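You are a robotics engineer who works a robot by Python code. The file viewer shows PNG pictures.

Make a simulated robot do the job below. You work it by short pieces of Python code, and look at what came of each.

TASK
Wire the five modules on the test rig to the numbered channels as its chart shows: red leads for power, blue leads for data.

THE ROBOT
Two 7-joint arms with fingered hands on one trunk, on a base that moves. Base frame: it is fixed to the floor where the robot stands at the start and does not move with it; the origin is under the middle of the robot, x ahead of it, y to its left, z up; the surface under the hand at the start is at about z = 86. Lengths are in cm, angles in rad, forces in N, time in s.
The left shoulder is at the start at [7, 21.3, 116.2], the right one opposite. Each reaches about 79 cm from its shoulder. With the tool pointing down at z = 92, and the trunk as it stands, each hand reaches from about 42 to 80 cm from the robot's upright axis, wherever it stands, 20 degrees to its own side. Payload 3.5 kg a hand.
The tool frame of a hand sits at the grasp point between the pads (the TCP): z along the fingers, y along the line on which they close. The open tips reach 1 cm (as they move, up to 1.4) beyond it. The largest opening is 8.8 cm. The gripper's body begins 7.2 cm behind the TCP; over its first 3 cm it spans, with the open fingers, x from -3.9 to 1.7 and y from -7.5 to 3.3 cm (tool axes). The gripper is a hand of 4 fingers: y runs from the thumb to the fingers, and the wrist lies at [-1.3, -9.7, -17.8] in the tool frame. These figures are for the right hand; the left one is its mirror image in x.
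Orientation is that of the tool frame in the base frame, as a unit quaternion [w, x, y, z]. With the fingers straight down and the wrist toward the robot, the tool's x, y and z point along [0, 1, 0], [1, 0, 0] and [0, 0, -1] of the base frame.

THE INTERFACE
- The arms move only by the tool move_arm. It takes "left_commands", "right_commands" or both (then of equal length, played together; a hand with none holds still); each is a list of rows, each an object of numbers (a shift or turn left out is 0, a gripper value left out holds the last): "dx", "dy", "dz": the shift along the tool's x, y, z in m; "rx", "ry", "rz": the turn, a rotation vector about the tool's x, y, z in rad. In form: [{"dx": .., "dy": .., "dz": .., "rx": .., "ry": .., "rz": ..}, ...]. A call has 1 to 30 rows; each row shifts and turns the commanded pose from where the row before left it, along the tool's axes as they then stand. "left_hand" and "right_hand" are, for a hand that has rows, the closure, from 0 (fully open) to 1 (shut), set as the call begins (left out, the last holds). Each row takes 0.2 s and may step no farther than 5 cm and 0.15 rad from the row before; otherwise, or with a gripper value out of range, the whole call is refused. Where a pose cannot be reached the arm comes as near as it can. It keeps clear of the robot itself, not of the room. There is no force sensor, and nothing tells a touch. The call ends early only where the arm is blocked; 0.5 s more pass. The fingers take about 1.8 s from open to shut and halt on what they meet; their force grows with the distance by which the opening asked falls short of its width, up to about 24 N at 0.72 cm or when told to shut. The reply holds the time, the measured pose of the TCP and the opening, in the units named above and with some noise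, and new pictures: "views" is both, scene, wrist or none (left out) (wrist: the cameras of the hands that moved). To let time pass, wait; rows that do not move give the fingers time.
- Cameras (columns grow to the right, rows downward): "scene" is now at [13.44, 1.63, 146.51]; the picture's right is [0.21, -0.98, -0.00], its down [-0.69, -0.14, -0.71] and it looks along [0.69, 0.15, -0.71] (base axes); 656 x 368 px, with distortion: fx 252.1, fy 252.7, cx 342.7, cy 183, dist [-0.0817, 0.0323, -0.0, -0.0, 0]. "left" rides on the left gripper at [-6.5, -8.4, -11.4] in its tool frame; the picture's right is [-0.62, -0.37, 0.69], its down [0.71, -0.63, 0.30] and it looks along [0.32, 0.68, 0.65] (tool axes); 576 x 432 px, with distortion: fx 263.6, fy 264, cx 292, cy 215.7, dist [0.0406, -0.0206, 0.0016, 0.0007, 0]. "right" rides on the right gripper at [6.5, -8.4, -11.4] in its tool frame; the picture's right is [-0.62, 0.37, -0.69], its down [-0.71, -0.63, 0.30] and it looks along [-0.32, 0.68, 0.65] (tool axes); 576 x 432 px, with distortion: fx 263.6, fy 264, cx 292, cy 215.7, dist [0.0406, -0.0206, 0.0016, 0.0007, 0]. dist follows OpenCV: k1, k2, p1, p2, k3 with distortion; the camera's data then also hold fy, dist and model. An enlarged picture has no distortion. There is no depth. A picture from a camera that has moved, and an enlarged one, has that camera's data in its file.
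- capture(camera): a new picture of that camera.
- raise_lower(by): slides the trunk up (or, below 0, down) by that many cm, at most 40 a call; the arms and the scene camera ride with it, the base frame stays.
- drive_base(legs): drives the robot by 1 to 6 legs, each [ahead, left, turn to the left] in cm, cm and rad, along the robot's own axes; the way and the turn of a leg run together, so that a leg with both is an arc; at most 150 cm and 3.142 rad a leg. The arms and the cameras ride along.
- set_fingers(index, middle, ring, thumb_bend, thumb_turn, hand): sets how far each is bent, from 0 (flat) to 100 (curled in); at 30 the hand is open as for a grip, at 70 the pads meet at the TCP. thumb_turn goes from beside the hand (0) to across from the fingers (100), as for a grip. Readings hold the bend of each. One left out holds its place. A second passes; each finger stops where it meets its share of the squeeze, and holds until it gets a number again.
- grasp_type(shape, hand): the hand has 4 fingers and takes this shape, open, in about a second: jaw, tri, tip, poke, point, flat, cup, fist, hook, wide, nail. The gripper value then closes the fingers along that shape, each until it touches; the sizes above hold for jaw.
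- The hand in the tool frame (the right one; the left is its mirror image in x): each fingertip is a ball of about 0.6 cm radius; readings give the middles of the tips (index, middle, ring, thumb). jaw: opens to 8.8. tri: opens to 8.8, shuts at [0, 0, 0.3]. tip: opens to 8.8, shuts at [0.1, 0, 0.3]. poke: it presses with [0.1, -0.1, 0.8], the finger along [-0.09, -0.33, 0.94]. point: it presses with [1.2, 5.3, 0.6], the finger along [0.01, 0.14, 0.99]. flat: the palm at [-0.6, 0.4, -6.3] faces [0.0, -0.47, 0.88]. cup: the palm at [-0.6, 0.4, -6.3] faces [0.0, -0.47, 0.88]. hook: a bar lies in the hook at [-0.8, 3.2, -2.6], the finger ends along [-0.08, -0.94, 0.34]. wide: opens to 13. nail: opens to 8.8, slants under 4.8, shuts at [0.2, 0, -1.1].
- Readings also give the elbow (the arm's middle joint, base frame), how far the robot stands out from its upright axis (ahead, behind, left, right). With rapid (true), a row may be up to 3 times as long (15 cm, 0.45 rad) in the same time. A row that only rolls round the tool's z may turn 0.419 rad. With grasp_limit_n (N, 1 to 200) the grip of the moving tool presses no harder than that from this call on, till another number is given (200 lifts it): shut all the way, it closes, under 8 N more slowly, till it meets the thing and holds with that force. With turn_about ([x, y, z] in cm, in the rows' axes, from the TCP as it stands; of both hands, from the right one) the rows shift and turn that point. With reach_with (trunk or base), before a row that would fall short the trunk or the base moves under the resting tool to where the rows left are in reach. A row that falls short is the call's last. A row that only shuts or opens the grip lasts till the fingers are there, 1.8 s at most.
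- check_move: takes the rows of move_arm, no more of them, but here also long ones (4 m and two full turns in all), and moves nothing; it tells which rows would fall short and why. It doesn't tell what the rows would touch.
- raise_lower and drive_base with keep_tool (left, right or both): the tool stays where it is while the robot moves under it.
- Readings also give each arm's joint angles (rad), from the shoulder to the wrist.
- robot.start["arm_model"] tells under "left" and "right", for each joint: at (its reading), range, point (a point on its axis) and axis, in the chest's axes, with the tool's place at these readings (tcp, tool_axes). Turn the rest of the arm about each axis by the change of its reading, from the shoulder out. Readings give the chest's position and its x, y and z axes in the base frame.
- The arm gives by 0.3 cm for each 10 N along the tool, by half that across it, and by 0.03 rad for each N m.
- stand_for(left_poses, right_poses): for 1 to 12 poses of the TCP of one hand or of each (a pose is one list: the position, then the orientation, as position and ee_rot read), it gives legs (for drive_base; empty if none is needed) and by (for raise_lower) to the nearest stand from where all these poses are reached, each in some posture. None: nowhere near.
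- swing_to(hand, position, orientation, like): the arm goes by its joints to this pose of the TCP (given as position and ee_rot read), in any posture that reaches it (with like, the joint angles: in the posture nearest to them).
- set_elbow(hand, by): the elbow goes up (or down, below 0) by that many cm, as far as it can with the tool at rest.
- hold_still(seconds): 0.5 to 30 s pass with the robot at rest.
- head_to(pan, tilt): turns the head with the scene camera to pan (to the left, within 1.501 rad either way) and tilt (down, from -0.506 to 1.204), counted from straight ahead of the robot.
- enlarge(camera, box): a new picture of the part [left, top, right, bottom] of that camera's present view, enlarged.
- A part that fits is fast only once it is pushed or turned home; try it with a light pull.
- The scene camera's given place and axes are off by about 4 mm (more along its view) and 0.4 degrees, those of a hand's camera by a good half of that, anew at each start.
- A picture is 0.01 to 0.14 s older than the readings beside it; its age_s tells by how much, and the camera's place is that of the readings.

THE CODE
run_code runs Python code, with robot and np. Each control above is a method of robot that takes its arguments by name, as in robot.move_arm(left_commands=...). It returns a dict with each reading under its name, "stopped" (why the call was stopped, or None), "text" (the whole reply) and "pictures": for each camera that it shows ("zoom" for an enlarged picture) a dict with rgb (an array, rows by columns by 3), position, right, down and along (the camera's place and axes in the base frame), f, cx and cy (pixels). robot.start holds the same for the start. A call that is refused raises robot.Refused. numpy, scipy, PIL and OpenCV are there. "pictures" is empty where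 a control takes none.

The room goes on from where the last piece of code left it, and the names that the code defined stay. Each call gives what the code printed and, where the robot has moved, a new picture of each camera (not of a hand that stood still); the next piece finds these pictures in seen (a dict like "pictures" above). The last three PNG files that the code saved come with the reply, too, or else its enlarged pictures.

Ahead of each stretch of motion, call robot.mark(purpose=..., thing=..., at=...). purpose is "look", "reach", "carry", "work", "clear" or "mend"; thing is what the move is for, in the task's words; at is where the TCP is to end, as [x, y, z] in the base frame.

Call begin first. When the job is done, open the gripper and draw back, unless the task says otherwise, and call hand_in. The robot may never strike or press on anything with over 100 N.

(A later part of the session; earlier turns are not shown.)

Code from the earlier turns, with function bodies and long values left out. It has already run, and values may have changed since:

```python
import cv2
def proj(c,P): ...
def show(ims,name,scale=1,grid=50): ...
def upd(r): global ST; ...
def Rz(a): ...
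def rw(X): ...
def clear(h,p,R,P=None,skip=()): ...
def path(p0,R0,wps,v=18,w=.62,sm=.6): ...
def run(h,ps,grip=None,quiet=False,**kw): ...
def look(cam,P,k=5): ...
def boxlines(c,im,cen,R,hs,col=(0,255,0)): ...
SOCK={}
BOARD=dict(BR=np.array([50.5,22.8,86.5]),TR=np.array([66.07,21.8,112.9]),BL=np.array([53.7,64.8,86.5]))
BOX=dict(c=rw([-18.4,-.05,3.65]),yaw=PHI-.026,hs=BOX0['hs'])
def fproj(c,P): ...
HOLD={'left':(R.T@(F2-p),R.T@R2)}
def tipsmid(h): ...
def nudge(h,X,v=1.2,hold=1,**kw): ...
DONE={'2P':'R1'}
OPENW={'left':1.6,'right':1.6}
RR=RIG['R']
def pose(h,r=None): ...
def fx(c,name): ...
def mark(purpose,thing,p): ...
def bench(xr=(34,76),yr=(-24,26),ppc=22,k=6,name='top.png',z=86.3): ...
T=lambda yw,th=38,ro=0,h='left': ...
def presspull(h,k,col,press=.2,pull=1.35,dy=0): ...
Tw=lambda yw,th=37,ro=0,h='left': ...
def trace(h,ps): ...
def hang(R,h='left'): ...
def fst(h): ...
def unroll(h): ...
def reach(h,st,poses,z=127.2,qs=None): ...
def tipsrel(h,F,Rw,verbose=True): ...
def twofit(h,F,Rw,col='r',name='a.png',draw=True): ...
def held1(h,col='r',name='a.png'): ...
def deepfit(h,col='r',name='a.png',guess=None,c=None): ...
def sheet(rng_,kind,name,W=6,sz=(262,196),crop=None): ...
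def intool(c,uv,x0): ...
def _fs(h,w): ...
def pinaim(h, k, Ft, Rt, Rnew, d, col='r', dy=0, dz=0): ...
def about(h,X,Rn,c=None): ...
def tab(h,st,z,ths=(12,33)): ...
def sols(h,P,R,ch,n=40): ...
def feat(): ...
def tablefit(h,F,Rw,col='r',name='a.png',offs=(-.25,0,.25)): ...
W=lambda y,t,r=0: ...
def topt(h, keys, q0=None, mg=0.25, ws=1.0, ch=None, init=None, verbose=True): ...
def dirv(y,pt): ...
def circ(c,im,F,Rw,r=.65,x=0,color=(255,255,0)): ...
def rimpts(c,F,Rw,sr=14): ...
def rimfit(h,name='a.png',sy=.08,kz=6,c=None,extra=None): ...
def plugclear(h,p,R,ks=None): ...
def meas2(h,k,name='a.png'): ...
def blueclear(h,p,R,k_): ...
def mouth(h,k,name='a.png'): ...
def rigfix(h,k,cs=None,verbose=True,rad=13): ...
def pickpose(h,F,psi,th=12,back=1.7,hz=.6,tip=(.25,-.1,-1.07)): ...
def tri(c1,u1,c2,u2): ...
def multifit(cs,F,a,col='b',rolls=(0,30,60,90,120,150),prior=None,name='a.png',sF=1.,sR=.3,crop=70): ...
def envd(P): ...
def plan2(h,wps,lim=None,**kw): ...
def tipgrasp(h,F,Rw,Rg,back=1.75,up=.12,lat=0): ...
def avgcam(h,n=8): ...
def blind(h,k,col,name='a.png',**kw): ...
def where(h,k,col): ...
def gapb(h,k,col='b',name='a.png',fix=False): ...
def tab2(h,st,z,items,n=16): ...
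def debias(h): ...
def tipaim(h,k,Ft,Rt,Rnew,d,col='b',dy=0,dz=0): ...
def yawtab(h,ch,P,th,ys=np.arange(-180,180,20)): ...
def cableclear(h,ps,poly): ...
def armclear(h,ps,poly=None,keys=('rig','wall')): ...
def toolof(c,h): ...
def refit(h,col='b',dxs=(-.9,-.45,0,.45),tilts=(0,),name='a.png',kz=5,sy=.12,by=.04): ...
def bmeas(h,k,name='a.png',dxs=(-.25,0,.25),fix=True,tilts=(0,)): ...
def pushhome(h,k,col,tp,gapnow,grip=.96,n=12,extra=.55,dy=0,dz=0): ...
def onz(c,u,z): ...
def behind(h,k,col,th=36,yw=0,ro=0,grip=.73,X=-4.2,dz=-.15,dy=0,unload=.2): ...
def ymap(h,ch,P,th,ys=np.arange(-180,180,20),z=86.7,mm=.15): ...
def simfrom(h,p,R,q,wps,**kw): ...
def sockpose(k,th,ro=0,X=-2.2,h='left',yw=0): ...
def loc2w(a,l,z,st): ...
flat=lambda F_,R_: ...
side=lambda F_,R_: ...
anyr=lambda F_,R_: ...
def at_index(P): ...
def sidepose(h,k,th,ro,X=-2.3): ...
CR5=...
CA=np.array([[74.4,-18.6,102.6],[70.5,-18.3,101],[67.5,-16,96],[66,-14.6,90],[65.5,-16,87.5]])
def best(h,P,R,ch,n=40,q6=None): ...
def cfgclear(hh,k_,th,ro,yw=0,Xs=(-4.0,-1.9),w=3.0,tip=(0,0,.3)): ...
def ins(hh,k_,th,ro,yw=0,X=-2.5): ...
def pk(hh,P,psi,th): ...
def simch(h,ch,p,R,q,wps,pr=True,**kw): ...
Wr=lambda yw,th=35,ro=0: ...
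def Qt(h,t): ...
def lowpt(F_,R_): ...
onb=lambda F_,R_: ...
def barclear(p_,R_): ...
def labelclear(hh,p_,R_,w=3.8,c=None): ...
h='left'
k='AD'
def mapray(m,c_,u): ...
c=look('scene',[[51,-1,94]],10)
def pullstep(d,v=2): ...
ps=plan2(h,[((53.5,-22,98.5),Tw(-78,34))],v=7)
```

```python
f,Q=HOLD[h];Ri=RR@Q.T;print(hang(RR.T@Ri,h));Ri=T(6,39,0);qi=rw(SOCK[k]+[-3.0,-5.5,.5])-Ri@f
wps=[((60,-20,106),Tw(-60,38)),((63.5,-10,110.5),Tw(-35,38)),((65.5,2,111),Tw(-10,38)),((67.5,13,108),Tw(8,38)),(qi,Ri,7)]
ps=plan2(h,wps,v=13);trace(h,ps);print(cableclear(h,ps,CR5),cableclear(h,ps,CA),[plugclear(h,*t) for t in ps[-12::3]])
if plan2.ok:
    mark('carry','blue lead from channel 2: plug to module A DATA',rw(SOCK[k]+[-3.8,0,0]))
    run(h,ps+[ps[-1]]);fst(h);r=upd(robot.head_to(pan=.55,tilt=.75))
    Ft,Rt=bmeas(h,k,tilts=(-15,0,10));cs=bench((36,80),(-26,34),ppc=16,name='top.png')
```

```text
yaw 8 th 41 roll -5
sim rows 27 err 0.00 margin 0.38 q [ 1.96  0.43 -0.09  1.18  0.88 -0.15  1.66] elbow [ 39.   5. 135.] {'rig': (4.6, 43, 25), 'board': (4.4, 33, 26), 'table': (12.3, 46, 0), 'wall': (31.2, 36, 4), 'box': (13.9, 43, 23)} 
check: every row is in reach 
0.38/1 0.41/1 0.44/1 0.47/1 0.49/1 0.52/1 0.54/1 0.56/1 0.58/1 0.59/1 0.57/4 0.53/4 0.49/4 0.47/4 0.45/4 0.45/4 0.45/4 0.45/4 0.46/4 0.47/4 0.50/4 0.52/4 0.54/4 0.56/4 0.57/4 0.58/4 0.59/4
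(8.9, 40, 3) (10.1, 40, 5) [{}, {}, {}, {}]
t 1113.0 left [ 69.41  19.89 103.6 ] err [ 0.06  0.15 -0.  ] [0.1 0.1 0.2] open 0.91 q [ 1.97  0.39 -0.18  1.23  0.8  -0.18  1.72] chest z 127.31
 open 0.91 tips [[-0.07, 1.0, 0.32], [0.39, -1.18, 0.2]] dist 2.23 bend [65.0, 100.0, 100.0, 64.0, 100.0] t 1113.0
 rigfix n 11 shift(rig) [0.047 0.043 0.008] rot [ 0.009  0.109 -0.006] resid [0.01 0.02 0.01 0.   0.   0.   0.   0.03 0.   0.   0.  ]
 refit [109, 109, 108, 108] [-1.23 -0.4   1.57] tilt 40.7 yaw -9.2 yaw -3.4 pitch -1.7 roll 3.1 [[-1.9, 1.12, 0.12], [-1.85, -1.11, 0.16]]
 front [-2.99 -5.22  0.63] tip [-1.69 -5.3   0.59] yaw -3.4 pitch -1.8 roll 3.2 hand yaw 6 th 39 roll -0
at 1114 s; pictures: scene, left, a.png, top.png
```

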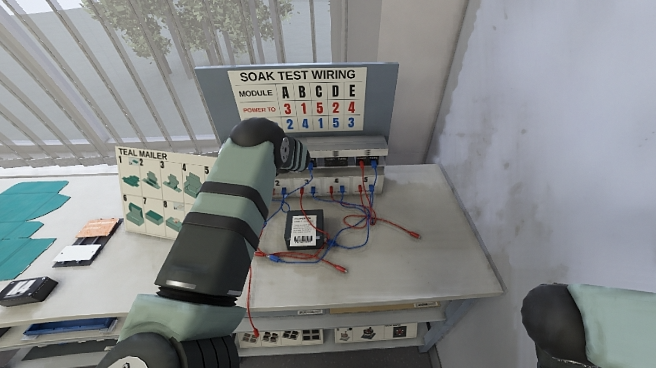

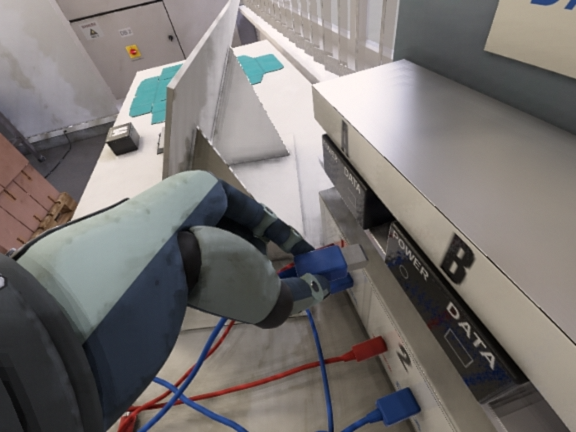

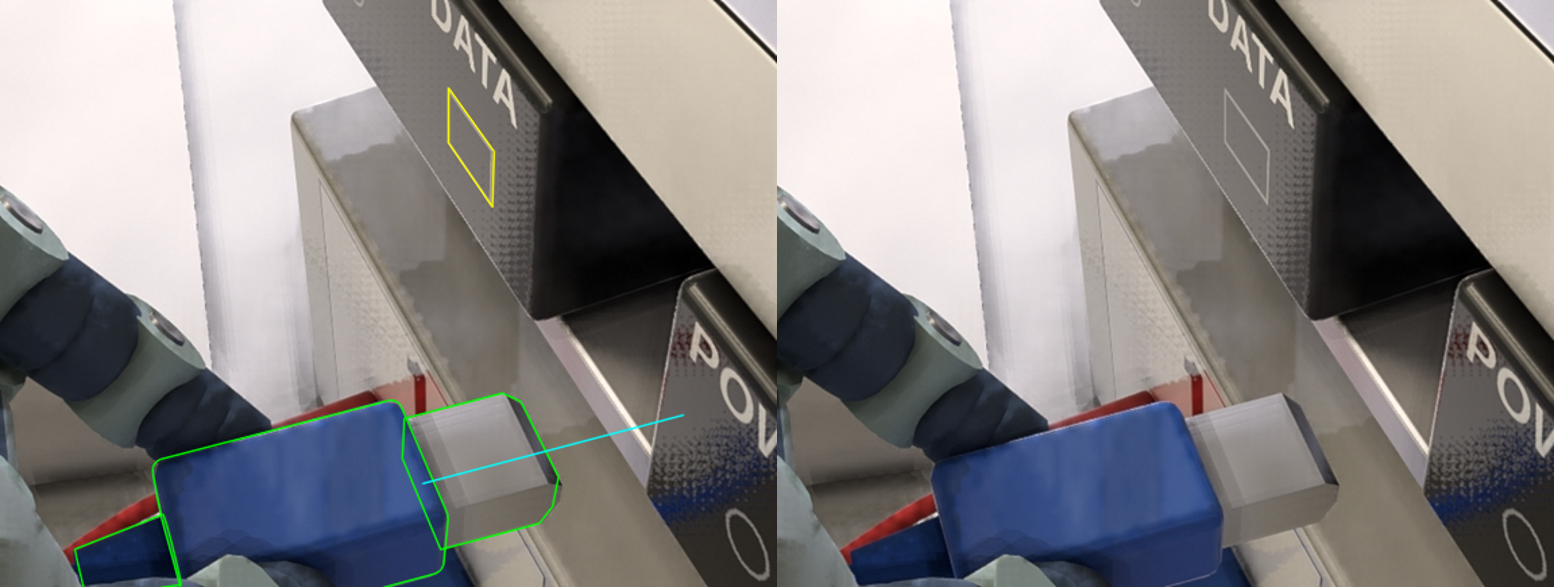

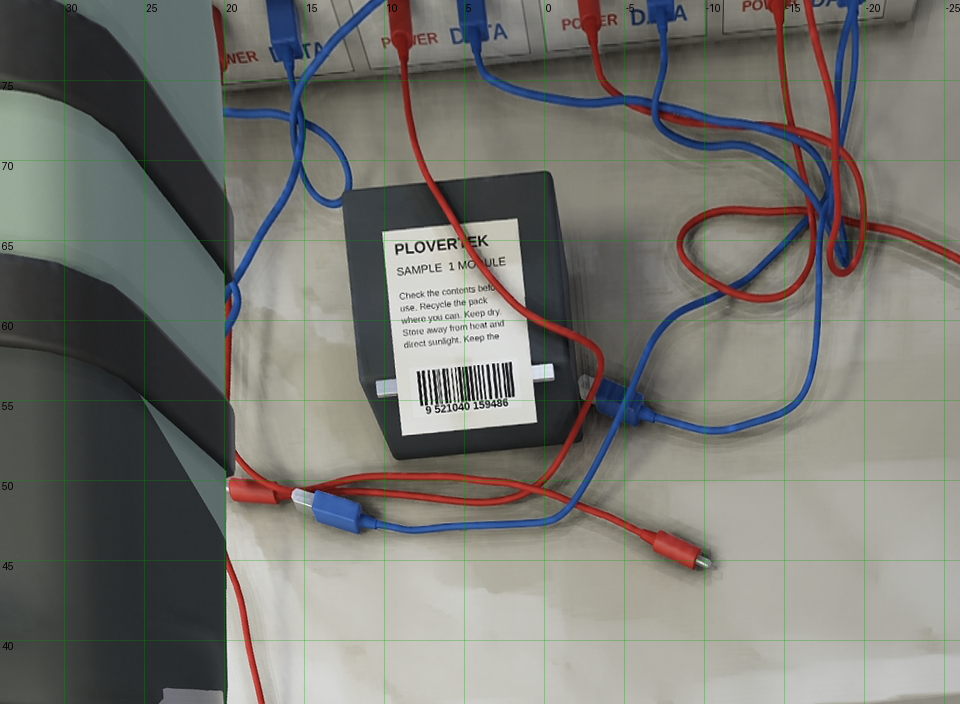

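```python
cF=fx(robot.capture(camera='left')['pictures']['left'],'left');print(BOARD['TR'],fproj(cF,np.array([BOARD['TR'],BOARD['TL'] if 'TL' in BOARD else BOARD['TR']+BOARD['BL']-BOARD['BR']])).round(0))
p,R=pose(h);Rn=RR@Rt.T@R;print(hang(RR.T@Rn,h));q=tipaim(h,k,Ft,Rt,Rn,.3);q1=q+RR@[-.45,-2.5,.1]
ps=plan2(h,[(q1,Rn),(q+RR@[-.25,-.3,0],Rn,3),(q,Rn,1.5)],v=4,sm=.4,lim=dict(board=.3));print([clear(h,*t)['board'] for t in ps[-8:]])
c=look(h,[BOARD['TR']],5);im=c['rgb'].copy();u=proj(c,np.array([BOARD['TR']]))[0];cv2.circle(im,tuple(int(v) for v in u),4,(255,0,0),1);show([im],'a.png',scale=1.3)
```

```text
[ 64.869  25.399 112.814] [[169.  80.]
 [244. -18.]]
yaw 9 th 40 roll -3
sim rows 11 err 0.00 margin 0.66 q [ 1.93  0.51 -0.18  1.09  0.75 -0.2   1.68] elbow [ 39.   8. 134.] {'rig': (3.0, 43, 9), 'board': (1.0, 32, 8), 'table': (16.2, 46, 5), 'wall': (54.6, 51, 0), 'box': (14.2, 43, 0)} 
check: every row is in reach 
[(2.7, 33), (2.3, 33), (1.9, 32), (1.5, 32), (1.2, 32), (1.0, 32), (1.0, 32), (1.0, 31)]
at 1114 s; pictures: scene, a.png
```

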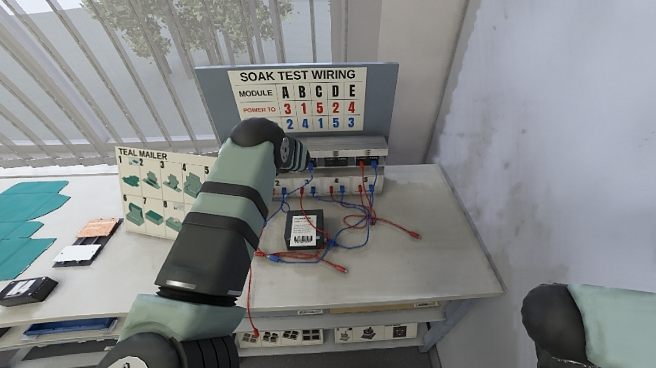

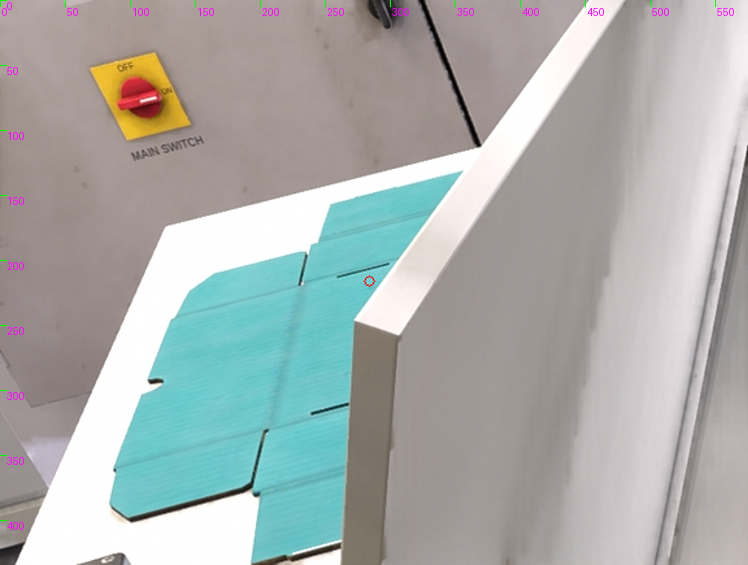

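```python
mark('work','blue plug into module A DATA',q)
run(h,ps+[ps[-1]]);fst(h);Ft,Rt=bmeas(h,k)
```

```text
t 1116.9 left [ 70.21  25.22 102.92] err [-0.03  0.08  0.02] [ 0.2 -0.  -0.4] open 1.0 q [ 1.95  0.51 -0.2   1.13  0.73 -0.19  1.7 ] chest z 127.31
 open 1.0 tips [[-0.07, 1.0, 0.32], [0.22, -1.21, 0.19]] dist 2.23 bend [66.0, 100.0, 100.0, 64.0, 100.0] t 1116.9
 rigfix n 4 shift(rig) [-0.013  0.131  0.092] rot [ 0.059 -0.061  0.08 ] resid [0.01 0.01 0.   0.  ]
 refit [137, 136, 135] [-1.27 -0.42  1.59] tilt 40.0 yaw -8.8 yaw 0.5 pitch 0.8 roll -0.7 [[-1.93, 1.15, 0.14], [-1.9, -1.09, 0.17]]
 front [-1.53 -0.02  0.03] tip [-0.23 -0.01  0.05] yaw 0.6 pitch 0.9 roll -0.6 hand yaw 9 th 40 roll -4
at 1117 s; pictures: scene, left, a.png
```

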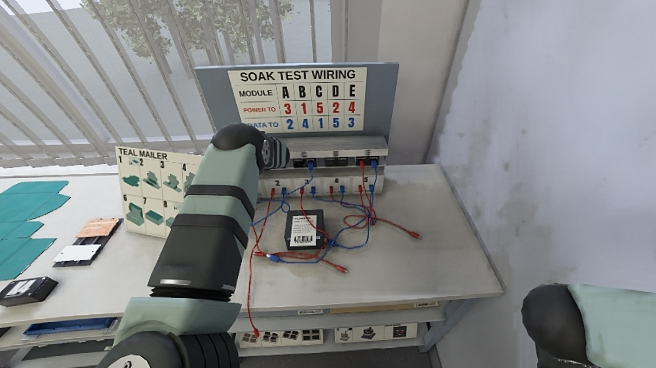

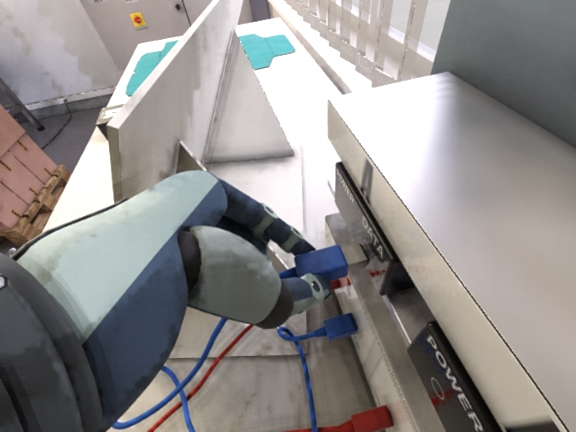

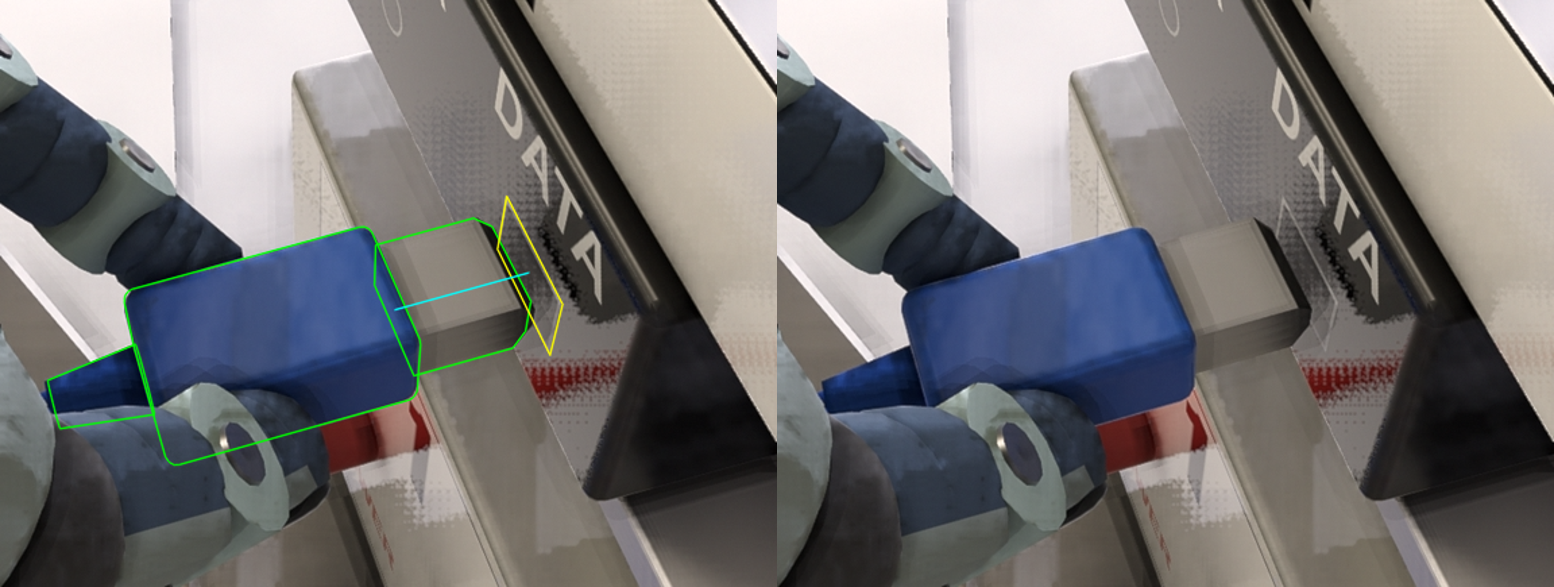

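```python
p,R=pose(h);a=p+RR@[.08,.04,-.03];q=p+RR@[1.3,.04,-.05]
run(h,path(p,R,[(a,R),(q,R)],v=1.2,sm=.2)+[(q,R)]);fst(h)
F,Rw,tp=gapb(h,k,'b',fix=True)
```

```text
t 1118.8 left [ 71.21  25.37 102.86] err [-0.29 -0.02 -0.01] [-0.2  0.2 -0.1] open 0.99 q [ 1.89  0.51 -0.2   1.02  0.72 -0.25  1.68] chest z 127.36
 open 0.99 tips [[-0.21, 0.97, 0.29], [0.22, -1.21, 0.19]] dist 2.22 bend [66.0, 100.0, 100.0, 64.0, 100.0] t 1118.8
 GAP 0.56 [ 0.08 -0.12] yaw -0.2 pitch -0.9 roll 0.3 edges 138 tips [[-2.43, 1.15, 0.14], [-2.45, -1.08, 0.08]] mid [-2.44  0.04  0.11] open 0.99 hand yaw 10 th 40 roll -4 camX -3.8
at 1119 s; pictures: scene, left, a.png
```

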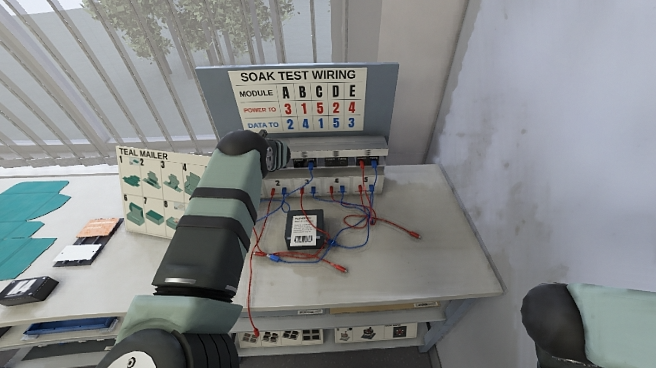

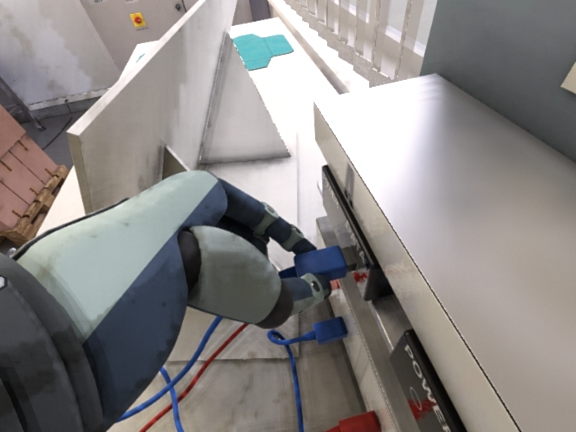

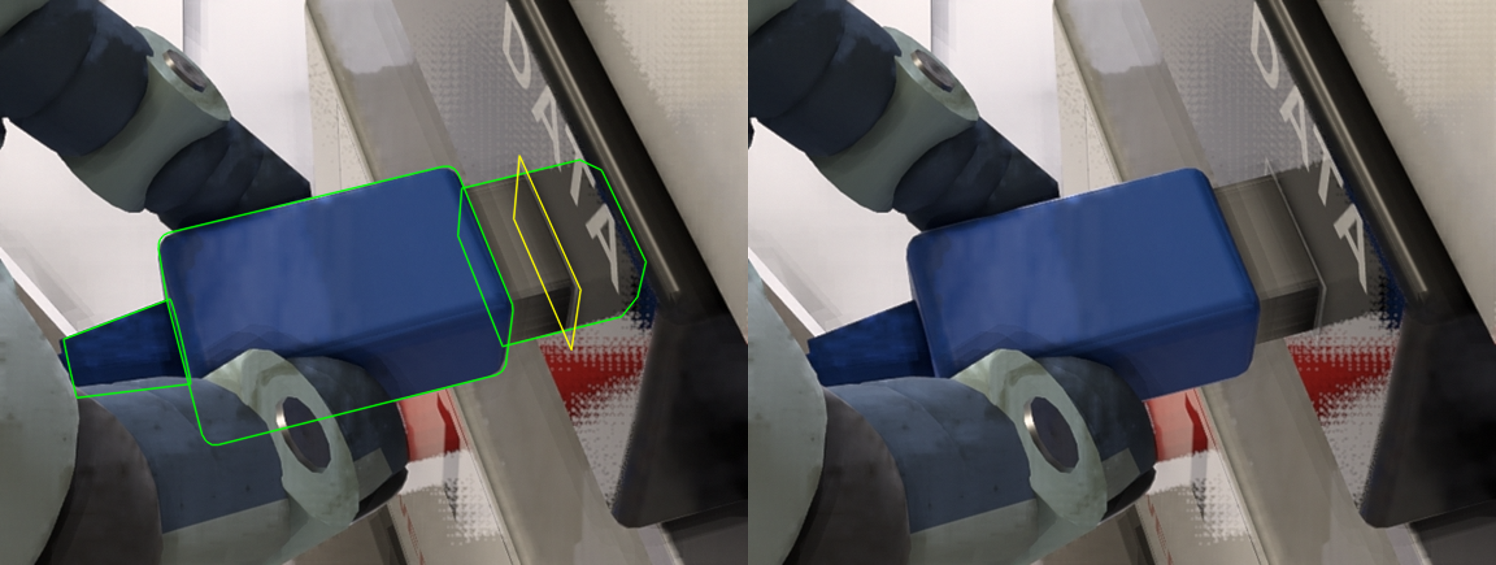

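```python
OPENW[h]=3.4
for yw,th,ro in ((7,30,3),(8,34,4),(10,30,5),(8,26,4)): print(yw,th,ro,[clear(h,*ins(h,k,th,ro,yw,X=X))['board'] for X in (-4.4,-4.0)])
F,Rw,tp=behind(h,k,'b',th=31,yw=8,ro=4,grip=.75,X=-4.1,dz=-.02,dy=-.05,unload=.3)
```

```text
7 30 3 [(0.4, 32), (0.7, 32)]
8 34 4 [(0.5, 32), (0.7, 32)]
10 30 5 [(0.7, 32), (0.9, 32)]
8 26 4 [(0.5, 32), (0.8, 32)]
{'rig': (3.6, 43), 'board': (0.7, 32), 'table': (16.5, 43), 'box': (15.8, 21)} {}
t 1120.7 left [ 69.75  25.04 102.8 ] err [ 0.29 -0.05  0.03] [ 0.  -0.4  0.1] open 2.37 q [ 1.86  0.44 -0.26  0.99  0.77 -0.39  1.55] chest z 127.4
 open 2.37 tips [[0.0, 1.71, 0.29], [-0.01, -1.84, 0.22]] dist 3.55 bend [59.0, 93.0, 95.0, 59.0, 100.0] t 1120.7
 GAP 0.58 [ 0.08 -0.09] yaw 1.6 pitch -0.7 roll -0.1 edges 216 tips [[-4.2, 1.65, 0.29], [-3.75, -1.86, 0.1]] mid [-3.97 -0.1   0.2 ] open 2.37 hand yaw 8 th 31 roll 4 camX -3.4
at 1121 s; pictures: scene, left, a.png
```

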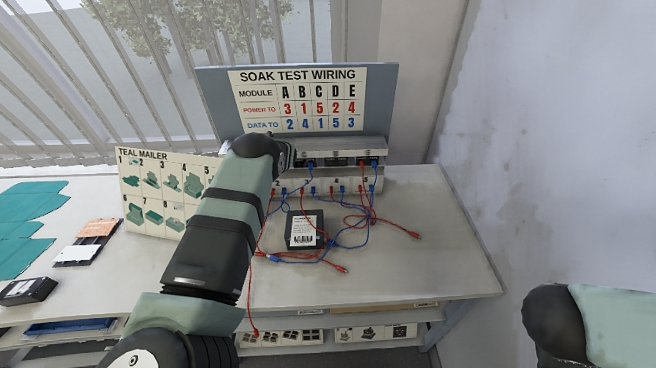

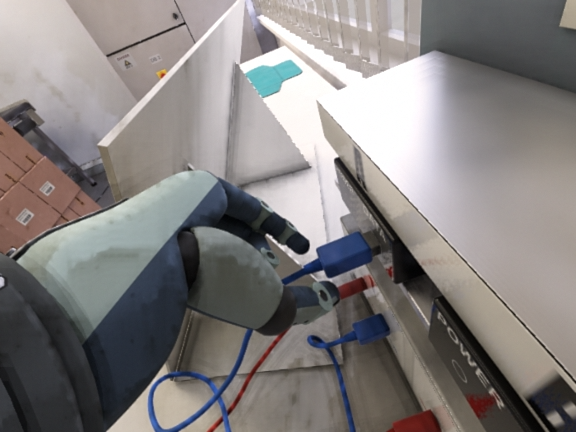

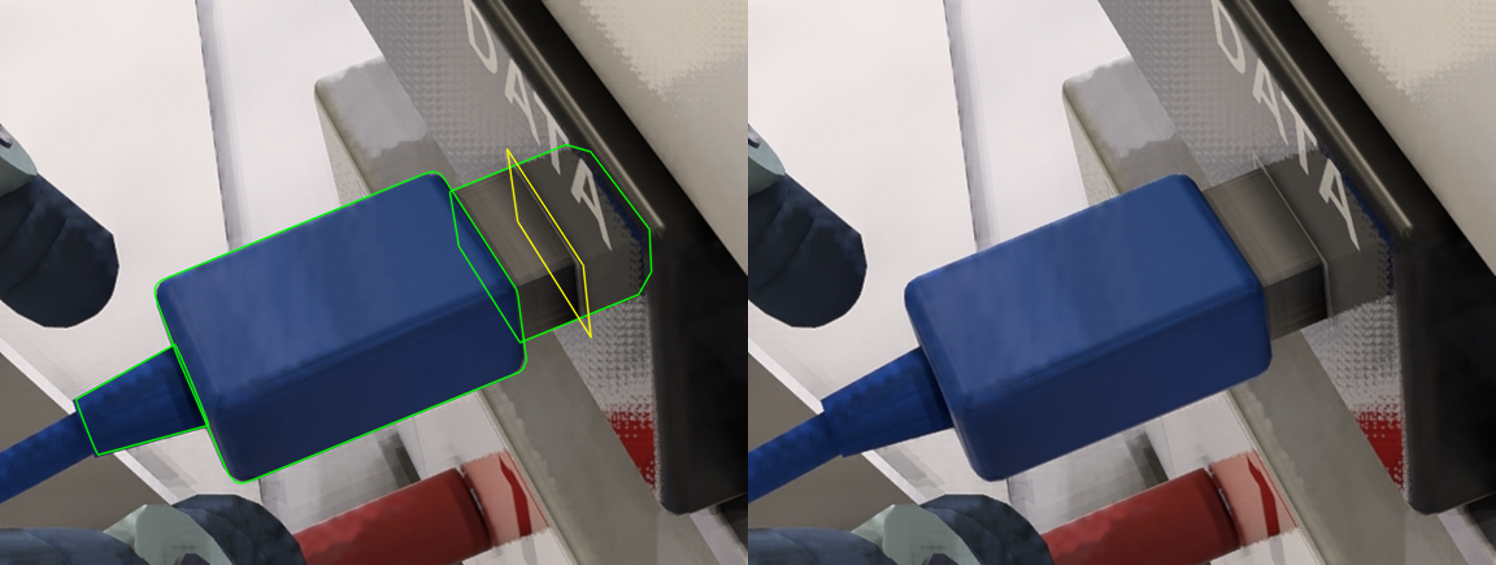

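```python
p,R=pose(h);a=p+RR@[0,0.05,-.15];b=a+RR@[1.4,0,0]
run(h,[(a,R)]*4+path(a,R,[(b,R)],v=1.3,sm=.2)+[(b,R)],grip=.96,grasp_limit_n=12);fst(h);F,Rw,tp=gapb(h,k,'b',fix=True)
```

```text
t 1123.5 left [ 70.27  25.48 102.59] err [-0.87  0.25 -0.06] [-0.7  0.5 -0.6] open 0.35 q [ 1.77  0.44 -0.28  0.86  0.76 -0.48  1.53] chest z 127.4
 open 0.35 tips [[-0.2, 0.33, 0.24], [0.63, -0.54, 0.01]] dist 1.22 bend [71.0, 100.0, 100.0, 68.0, 100.0] t 1123.5
 GAP 0.02 [ 0.13 -0.1 ] yaw -1.7 pitch -2.0 roll -1.0 edges 151 tips [[-3.28, 0.77, -0.03], [-3.98, -0.2, -0.32]] mid [-3.63  0.28 -0.17] open 0.35 hand yaw 9 th 31 roll 4 camX -2.4
at 1124 s; pictures: scene, left, a.png
```

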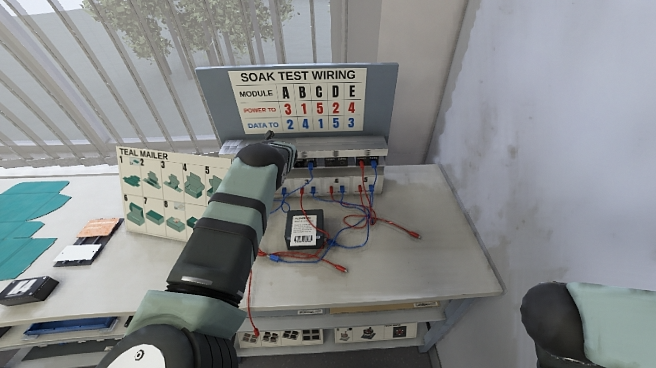

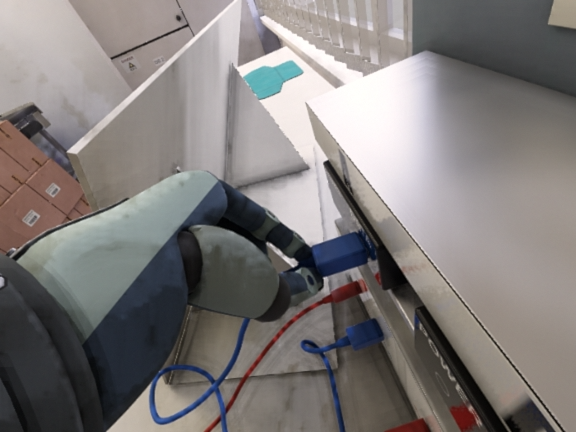

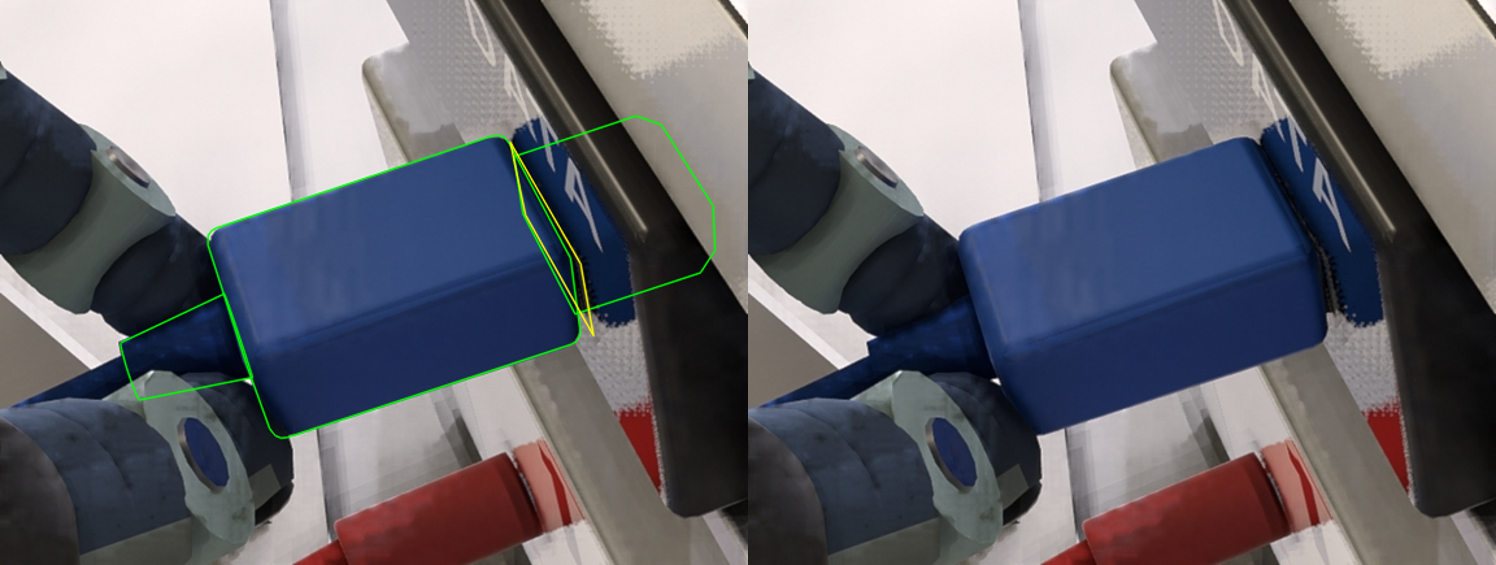

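```python
nudge(h,[.15,-.33,.02],v=.8);fst(h);F,Rw,tp=gapb(h,k,'b',fix=True)
```

```text
t 1125.5 left [ 70.69  25.   102.63] err [ 0.24 -0.17  0.02] [0.4 0.  0.1] open 0.19 q [ 1.77  0.44 -0.28  0.84  0.76 -0.49  1.53] chest z 127.35
 open 0.19 tips [[-0.09, 0.87, 0.33], [0.37, -0.68, 0.18]] dist 1.62 bend [66.0, 95.0, 97.0, 68.0, 100.0] t 1125.5
 GAP -0.01 [ 0.1  -0.11] yaw -1.0 pitch 1.1 roll -0.1 edges 126 tips [[-3.08, 0.87, -0.02], [-3.32, -0.72, -0.24]] mid [-3.2   0.07 -0.13] open 0.19 hand yaw 8 th 31 roll 4 camX -2.3
at 1126 s; pictures: scene, left, a.png
```

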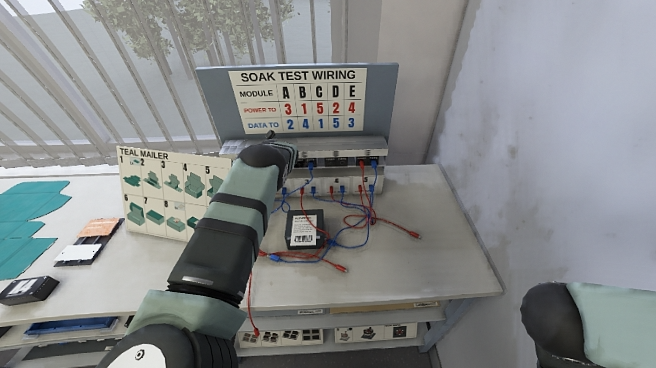

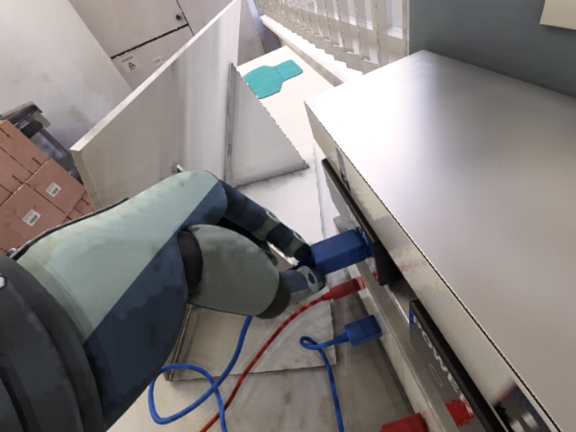

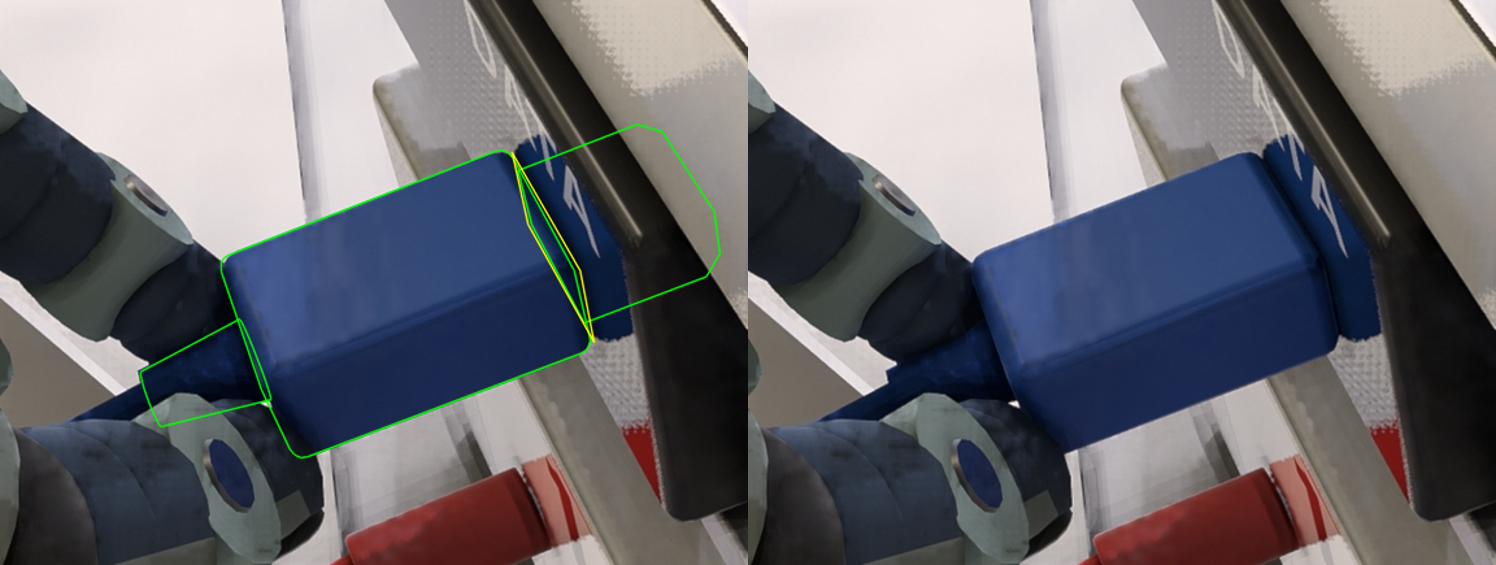

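```python
F,Rw,x=presspull(h,k,'b',press=.1,pull=1.3);fst(h);print(clear(h,*pose(h))['board'])
```

```text
t 1127.2 left [ 70.22  24.82 102.57] err [ 0.72 -0.06 -0.06] [ 0.2 -0.5  0.5] open 0.37 q [ 1.83  0.44 -0.26  0.95  0.77 -0.41  1.54] chest z 127.38
 GAP -0.03 [ 0.03 -0.03] yaw -0.2 pitch 1.8 roll -0.6 edges 140 tips [[-3.45, 0.54, -0.13], [-3.37, -1.23, -0.22]] mid [-3.41 -0.35 -0.17] open 0.37
 open 0.37 tips [[-0.09, 0.87, 0.33], [0.03, -0.9, 0.21]] dist 1.78 bend [66.0, 93.0, 96.0, 67.0, 100.0] t 1127.2
(1.4, 32)
at 1127 s; pictures: scene, left, a.png
```

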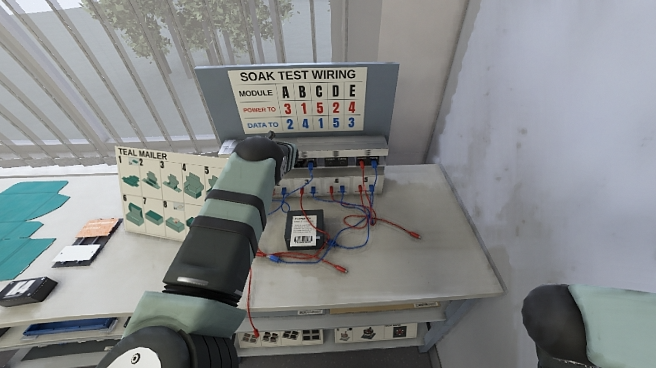

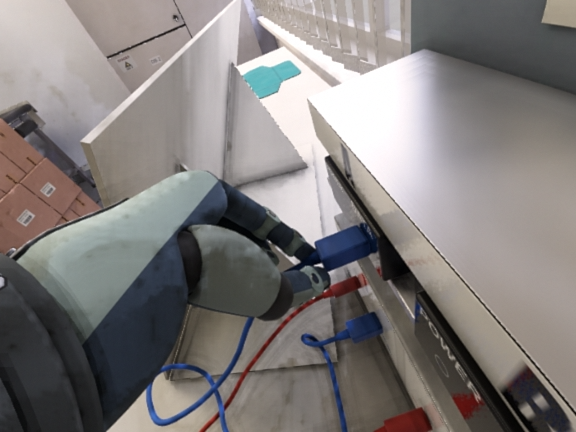

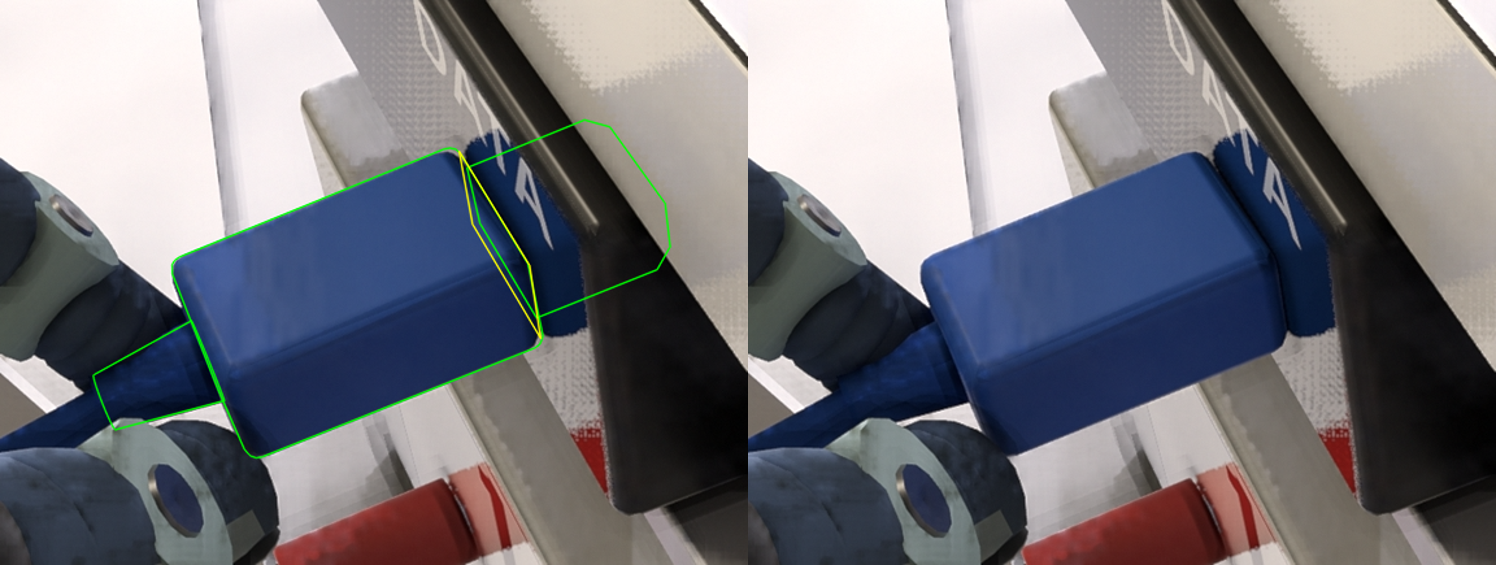

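```python
DONE['AD']='B5'
c=look('scene',[BOX['c']],6);im=c['rgb'].copy();boxlines(c,im,BOX['c'],Rz(BOX['yaw']),BOX['hs']);show([im],'a.png',scale=2)
p,R=pose(h);OPENW[h]=3.5;yb=3.4
wps=[(p+RR@[0,-.4,2.2],R,4),(p+RR@[-1,-5,4],R,8),((60,10,105),Tw(8,32)),((46.5,yb,98.5),Tw(4.3,34)),((45.8,yb,91),Tw(4.3,42),10),((47.5,yb,88.4),Tw(4.3,52),6),((50.3,yb,88.3),Tw(4.3,54),4)]
ps=plan2(h,wps,v=16,lim=dict(board=.5));trace(h,ps);print([labelclear(h,*t,w=3.5) for t in ps[-18:]]);print([clear(h,*t)['board'][0] for t in ps[:10]])
for z in (88,88.3): print([(th,labelclear(h,np.array([51.1,yb,z]),Tw(4.3,th),w=3.5),clear(h,np.array([51.1,yb,z]),Tw(4.3,th))['table']) for th in (52,55,58)])
```

```text
sim rows 29 err 0.00 margin 0.17 q [ 1.52 -0.07  0.18  1.65  1.28  0.19  2.77] elbow [ 35. -10. 123.] {'rig': (2.9, 43, 0), 'board': (0.9, 32, 3), 'table': (1.0, 46, 26), 'wall': (41.0, 51, 23), 'box': (1.3, 35, 28)} 
check: every row is in reach 
0.69/4 0.69/4 0.69/4 0.68/4 0.66/4 0.64/4 0.62/4 0.60/4 0.58/4 0.57/4 0.55/4 0.53/4 0.51/4 0.49/4 0.47/4 0.44/4 0.41/4 0.38/4 0.36/4 0.33/4 0.29/6 0.24/6 0.19/6 0.17/6 0.18/6 0.19/4 0.19/4 0.19/4 0.19/4
[(11.1, 43), (10.1, 43), (8.9, 43), (7.6, 46), (6.3, 46), (5.2, 43), (4.0, 43), (2.7, 43), (2.1, 43), (2.2, 43), (2.6, 43), (3.0, 43), (3.0, 44), (2.5, 35), (1.9, 35), (1.5, 35), (1.3, 35), (1.2, 35)]
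[1.4, 1.3, 1.1, 0.9, 1.4, 2.4, 3.4, 3.8, 4.9, 6.9]
[(52, (0.6, 34), (0.8, 46)), (55, (0.9, 34), (0.6, 46)), (58, (1.2, 34), (0.5, 46))]
[(52, (0.5, 34), (1.1, 46)), (55, (0.8, 34), (0.9, 46)), (58, (1.1, 34), (0.8, 46))]
at 1127 s; pictures: scene, a.png
```

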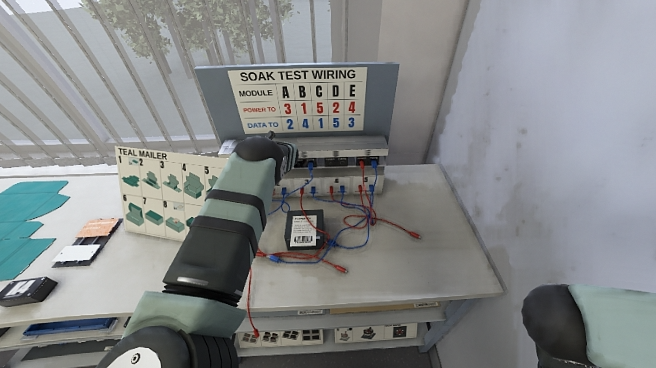

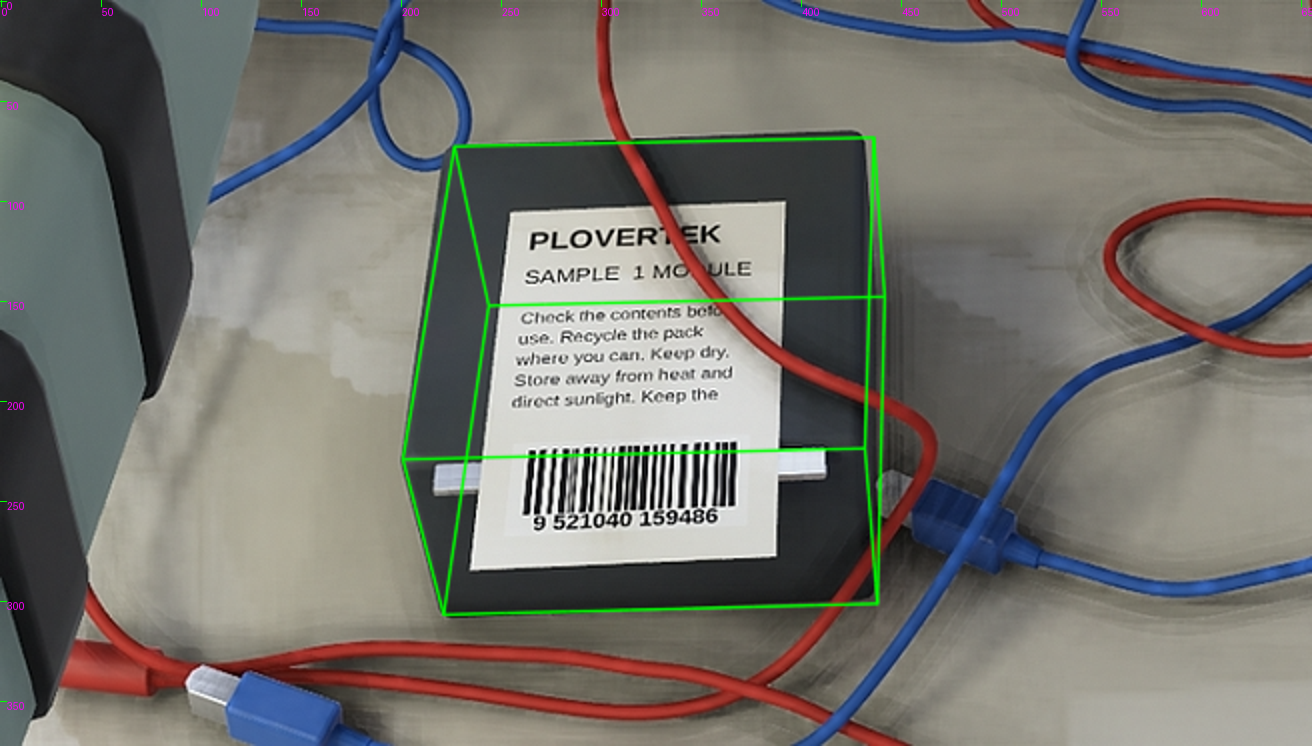

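```python
yb=3.55
wps=[(p+RR@[0,-.4,2.2],R,4),(p+RR@[-1,-5,4],R,8),((60,10,105),Tw(8,32)),((46.3,yb,98.5),Tw(4.3,34)),((45.8,yb,91),Tw(4.3,42),10),((47.5,yb,88.5),Tw(4.3,52),6),((50.3,yb,88.4),Tw(4.3,55),4)]
ps=plan2(h,wps,v=16,lim=dict(board=.5))
if plan2.ok:
    mark('clear','blue plug in module A DATA',wps[1][0]);ps=[(p,R)]*3+ps
    run(h,ps[:11],grip=.75,grasp_limit_n=10,quiet=True)
    mark('reach','black box that was moved aside',wps[-1][0]);run(h,ps[11:]+[ps[-1]]);fst(h)
    show([look(h,[tipsmid(h)+[0,0,2]],1.8),look('scene',[BOX['c']],5)],'a.png',scale=1.3)
```

```text
sim rows 29 err 0.00 margin 0.16 q [ 1.51 -0.07  0.17  1.65  1.29  0.2   2.79] elbow [ 35. -10. 123.] {'rig': (2.9, 43, 0), 'board': (0.9, 32, 3), 'table': (1.0, 46, 27), 'wall': (41.1, 51, 23), 'box': (1.3, 35, 28)} 
check: every row is in reach 
t 1135.5 left [50.34  3.68 88.28] err [ 0.04  0.13 -0.12] [-0.1  0.1  0.3] open 2.22 q [ 1.52 -0.16  0.06  1.66  1.18  0.14  2.84] chest z 127.33
 open 2.22 tips [[-0.01, 1.69, 0.39], [0.02, -1.85, 0.25]] dist 3.54 bend [59.0, 93.0, 95.0, 60.0, 100.0] t 1135.5
at 1136 s; pictures: scene, left, a.png
```

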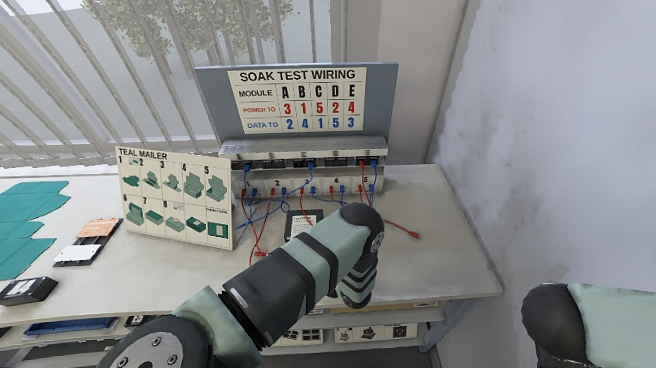

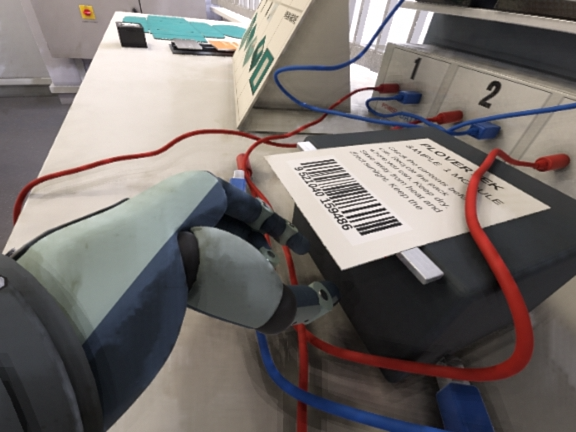

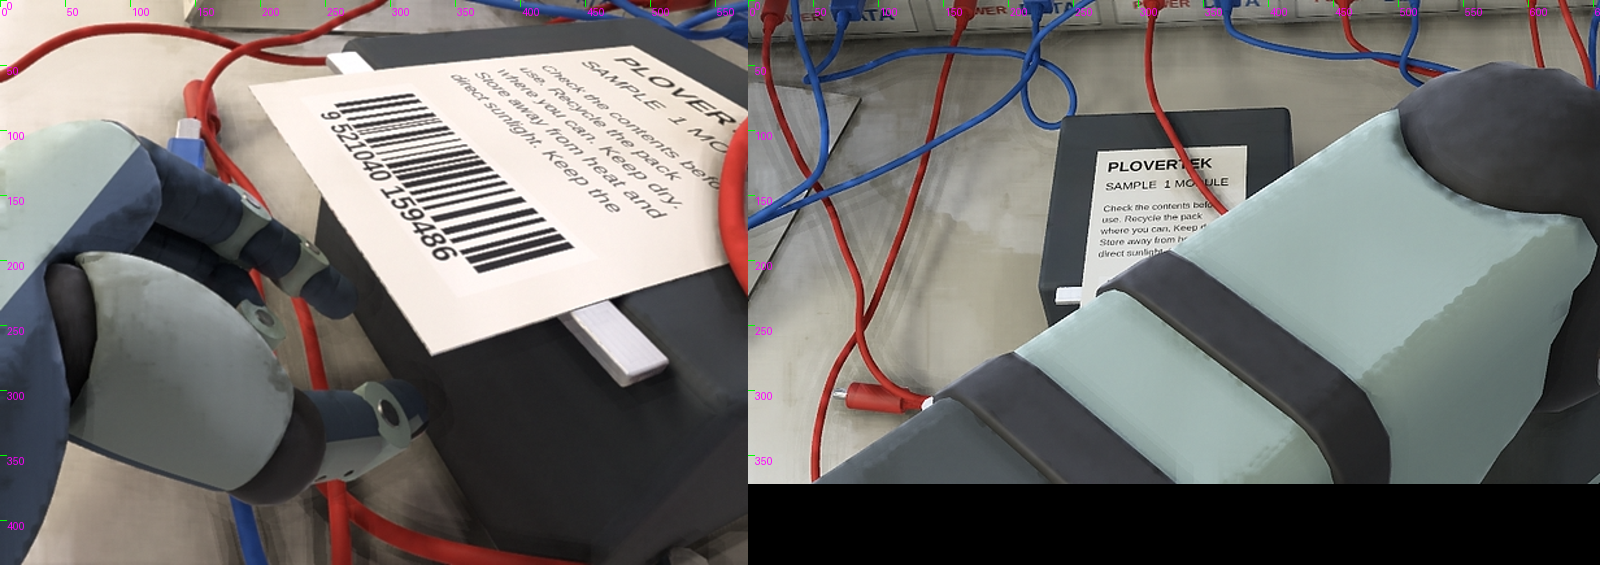

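```python
p,R=pose(h);q=p+[4.8,-.1,.1]
mark('mend','black box: push it back toward where it stood',p+[8,0,0])
run(h,path(p,R,[(q,R)],v=2.5,sm=.3),grasp_limit_n=24);fst(h)
cb=look('scene',[BOX['c']+[4,0,0]],5);show([look(h,[tipsmid(h)+[0,0,2]],1.8),cb],'a.png',scale=1.3)
```

```text
t 1138.4 left [54.52  3.66 88.28] err [-0.62  0.08 -0.1 ] [-0.4  0.6 -0.2] open 2.22 q [ 1.52 -0.11  0.01  1.52  1.1   0.1   2.67] chest z 127.19
 open 2.22 tips [[0.03, 1.61, 0.35], [0.1, -1.39, 0.03]] dist 3.02 bend [60.0, 94.0, 96.0, 61.0, 100.0] t 1138.4
at 1139 s; pictures: scene, left, a.png
```

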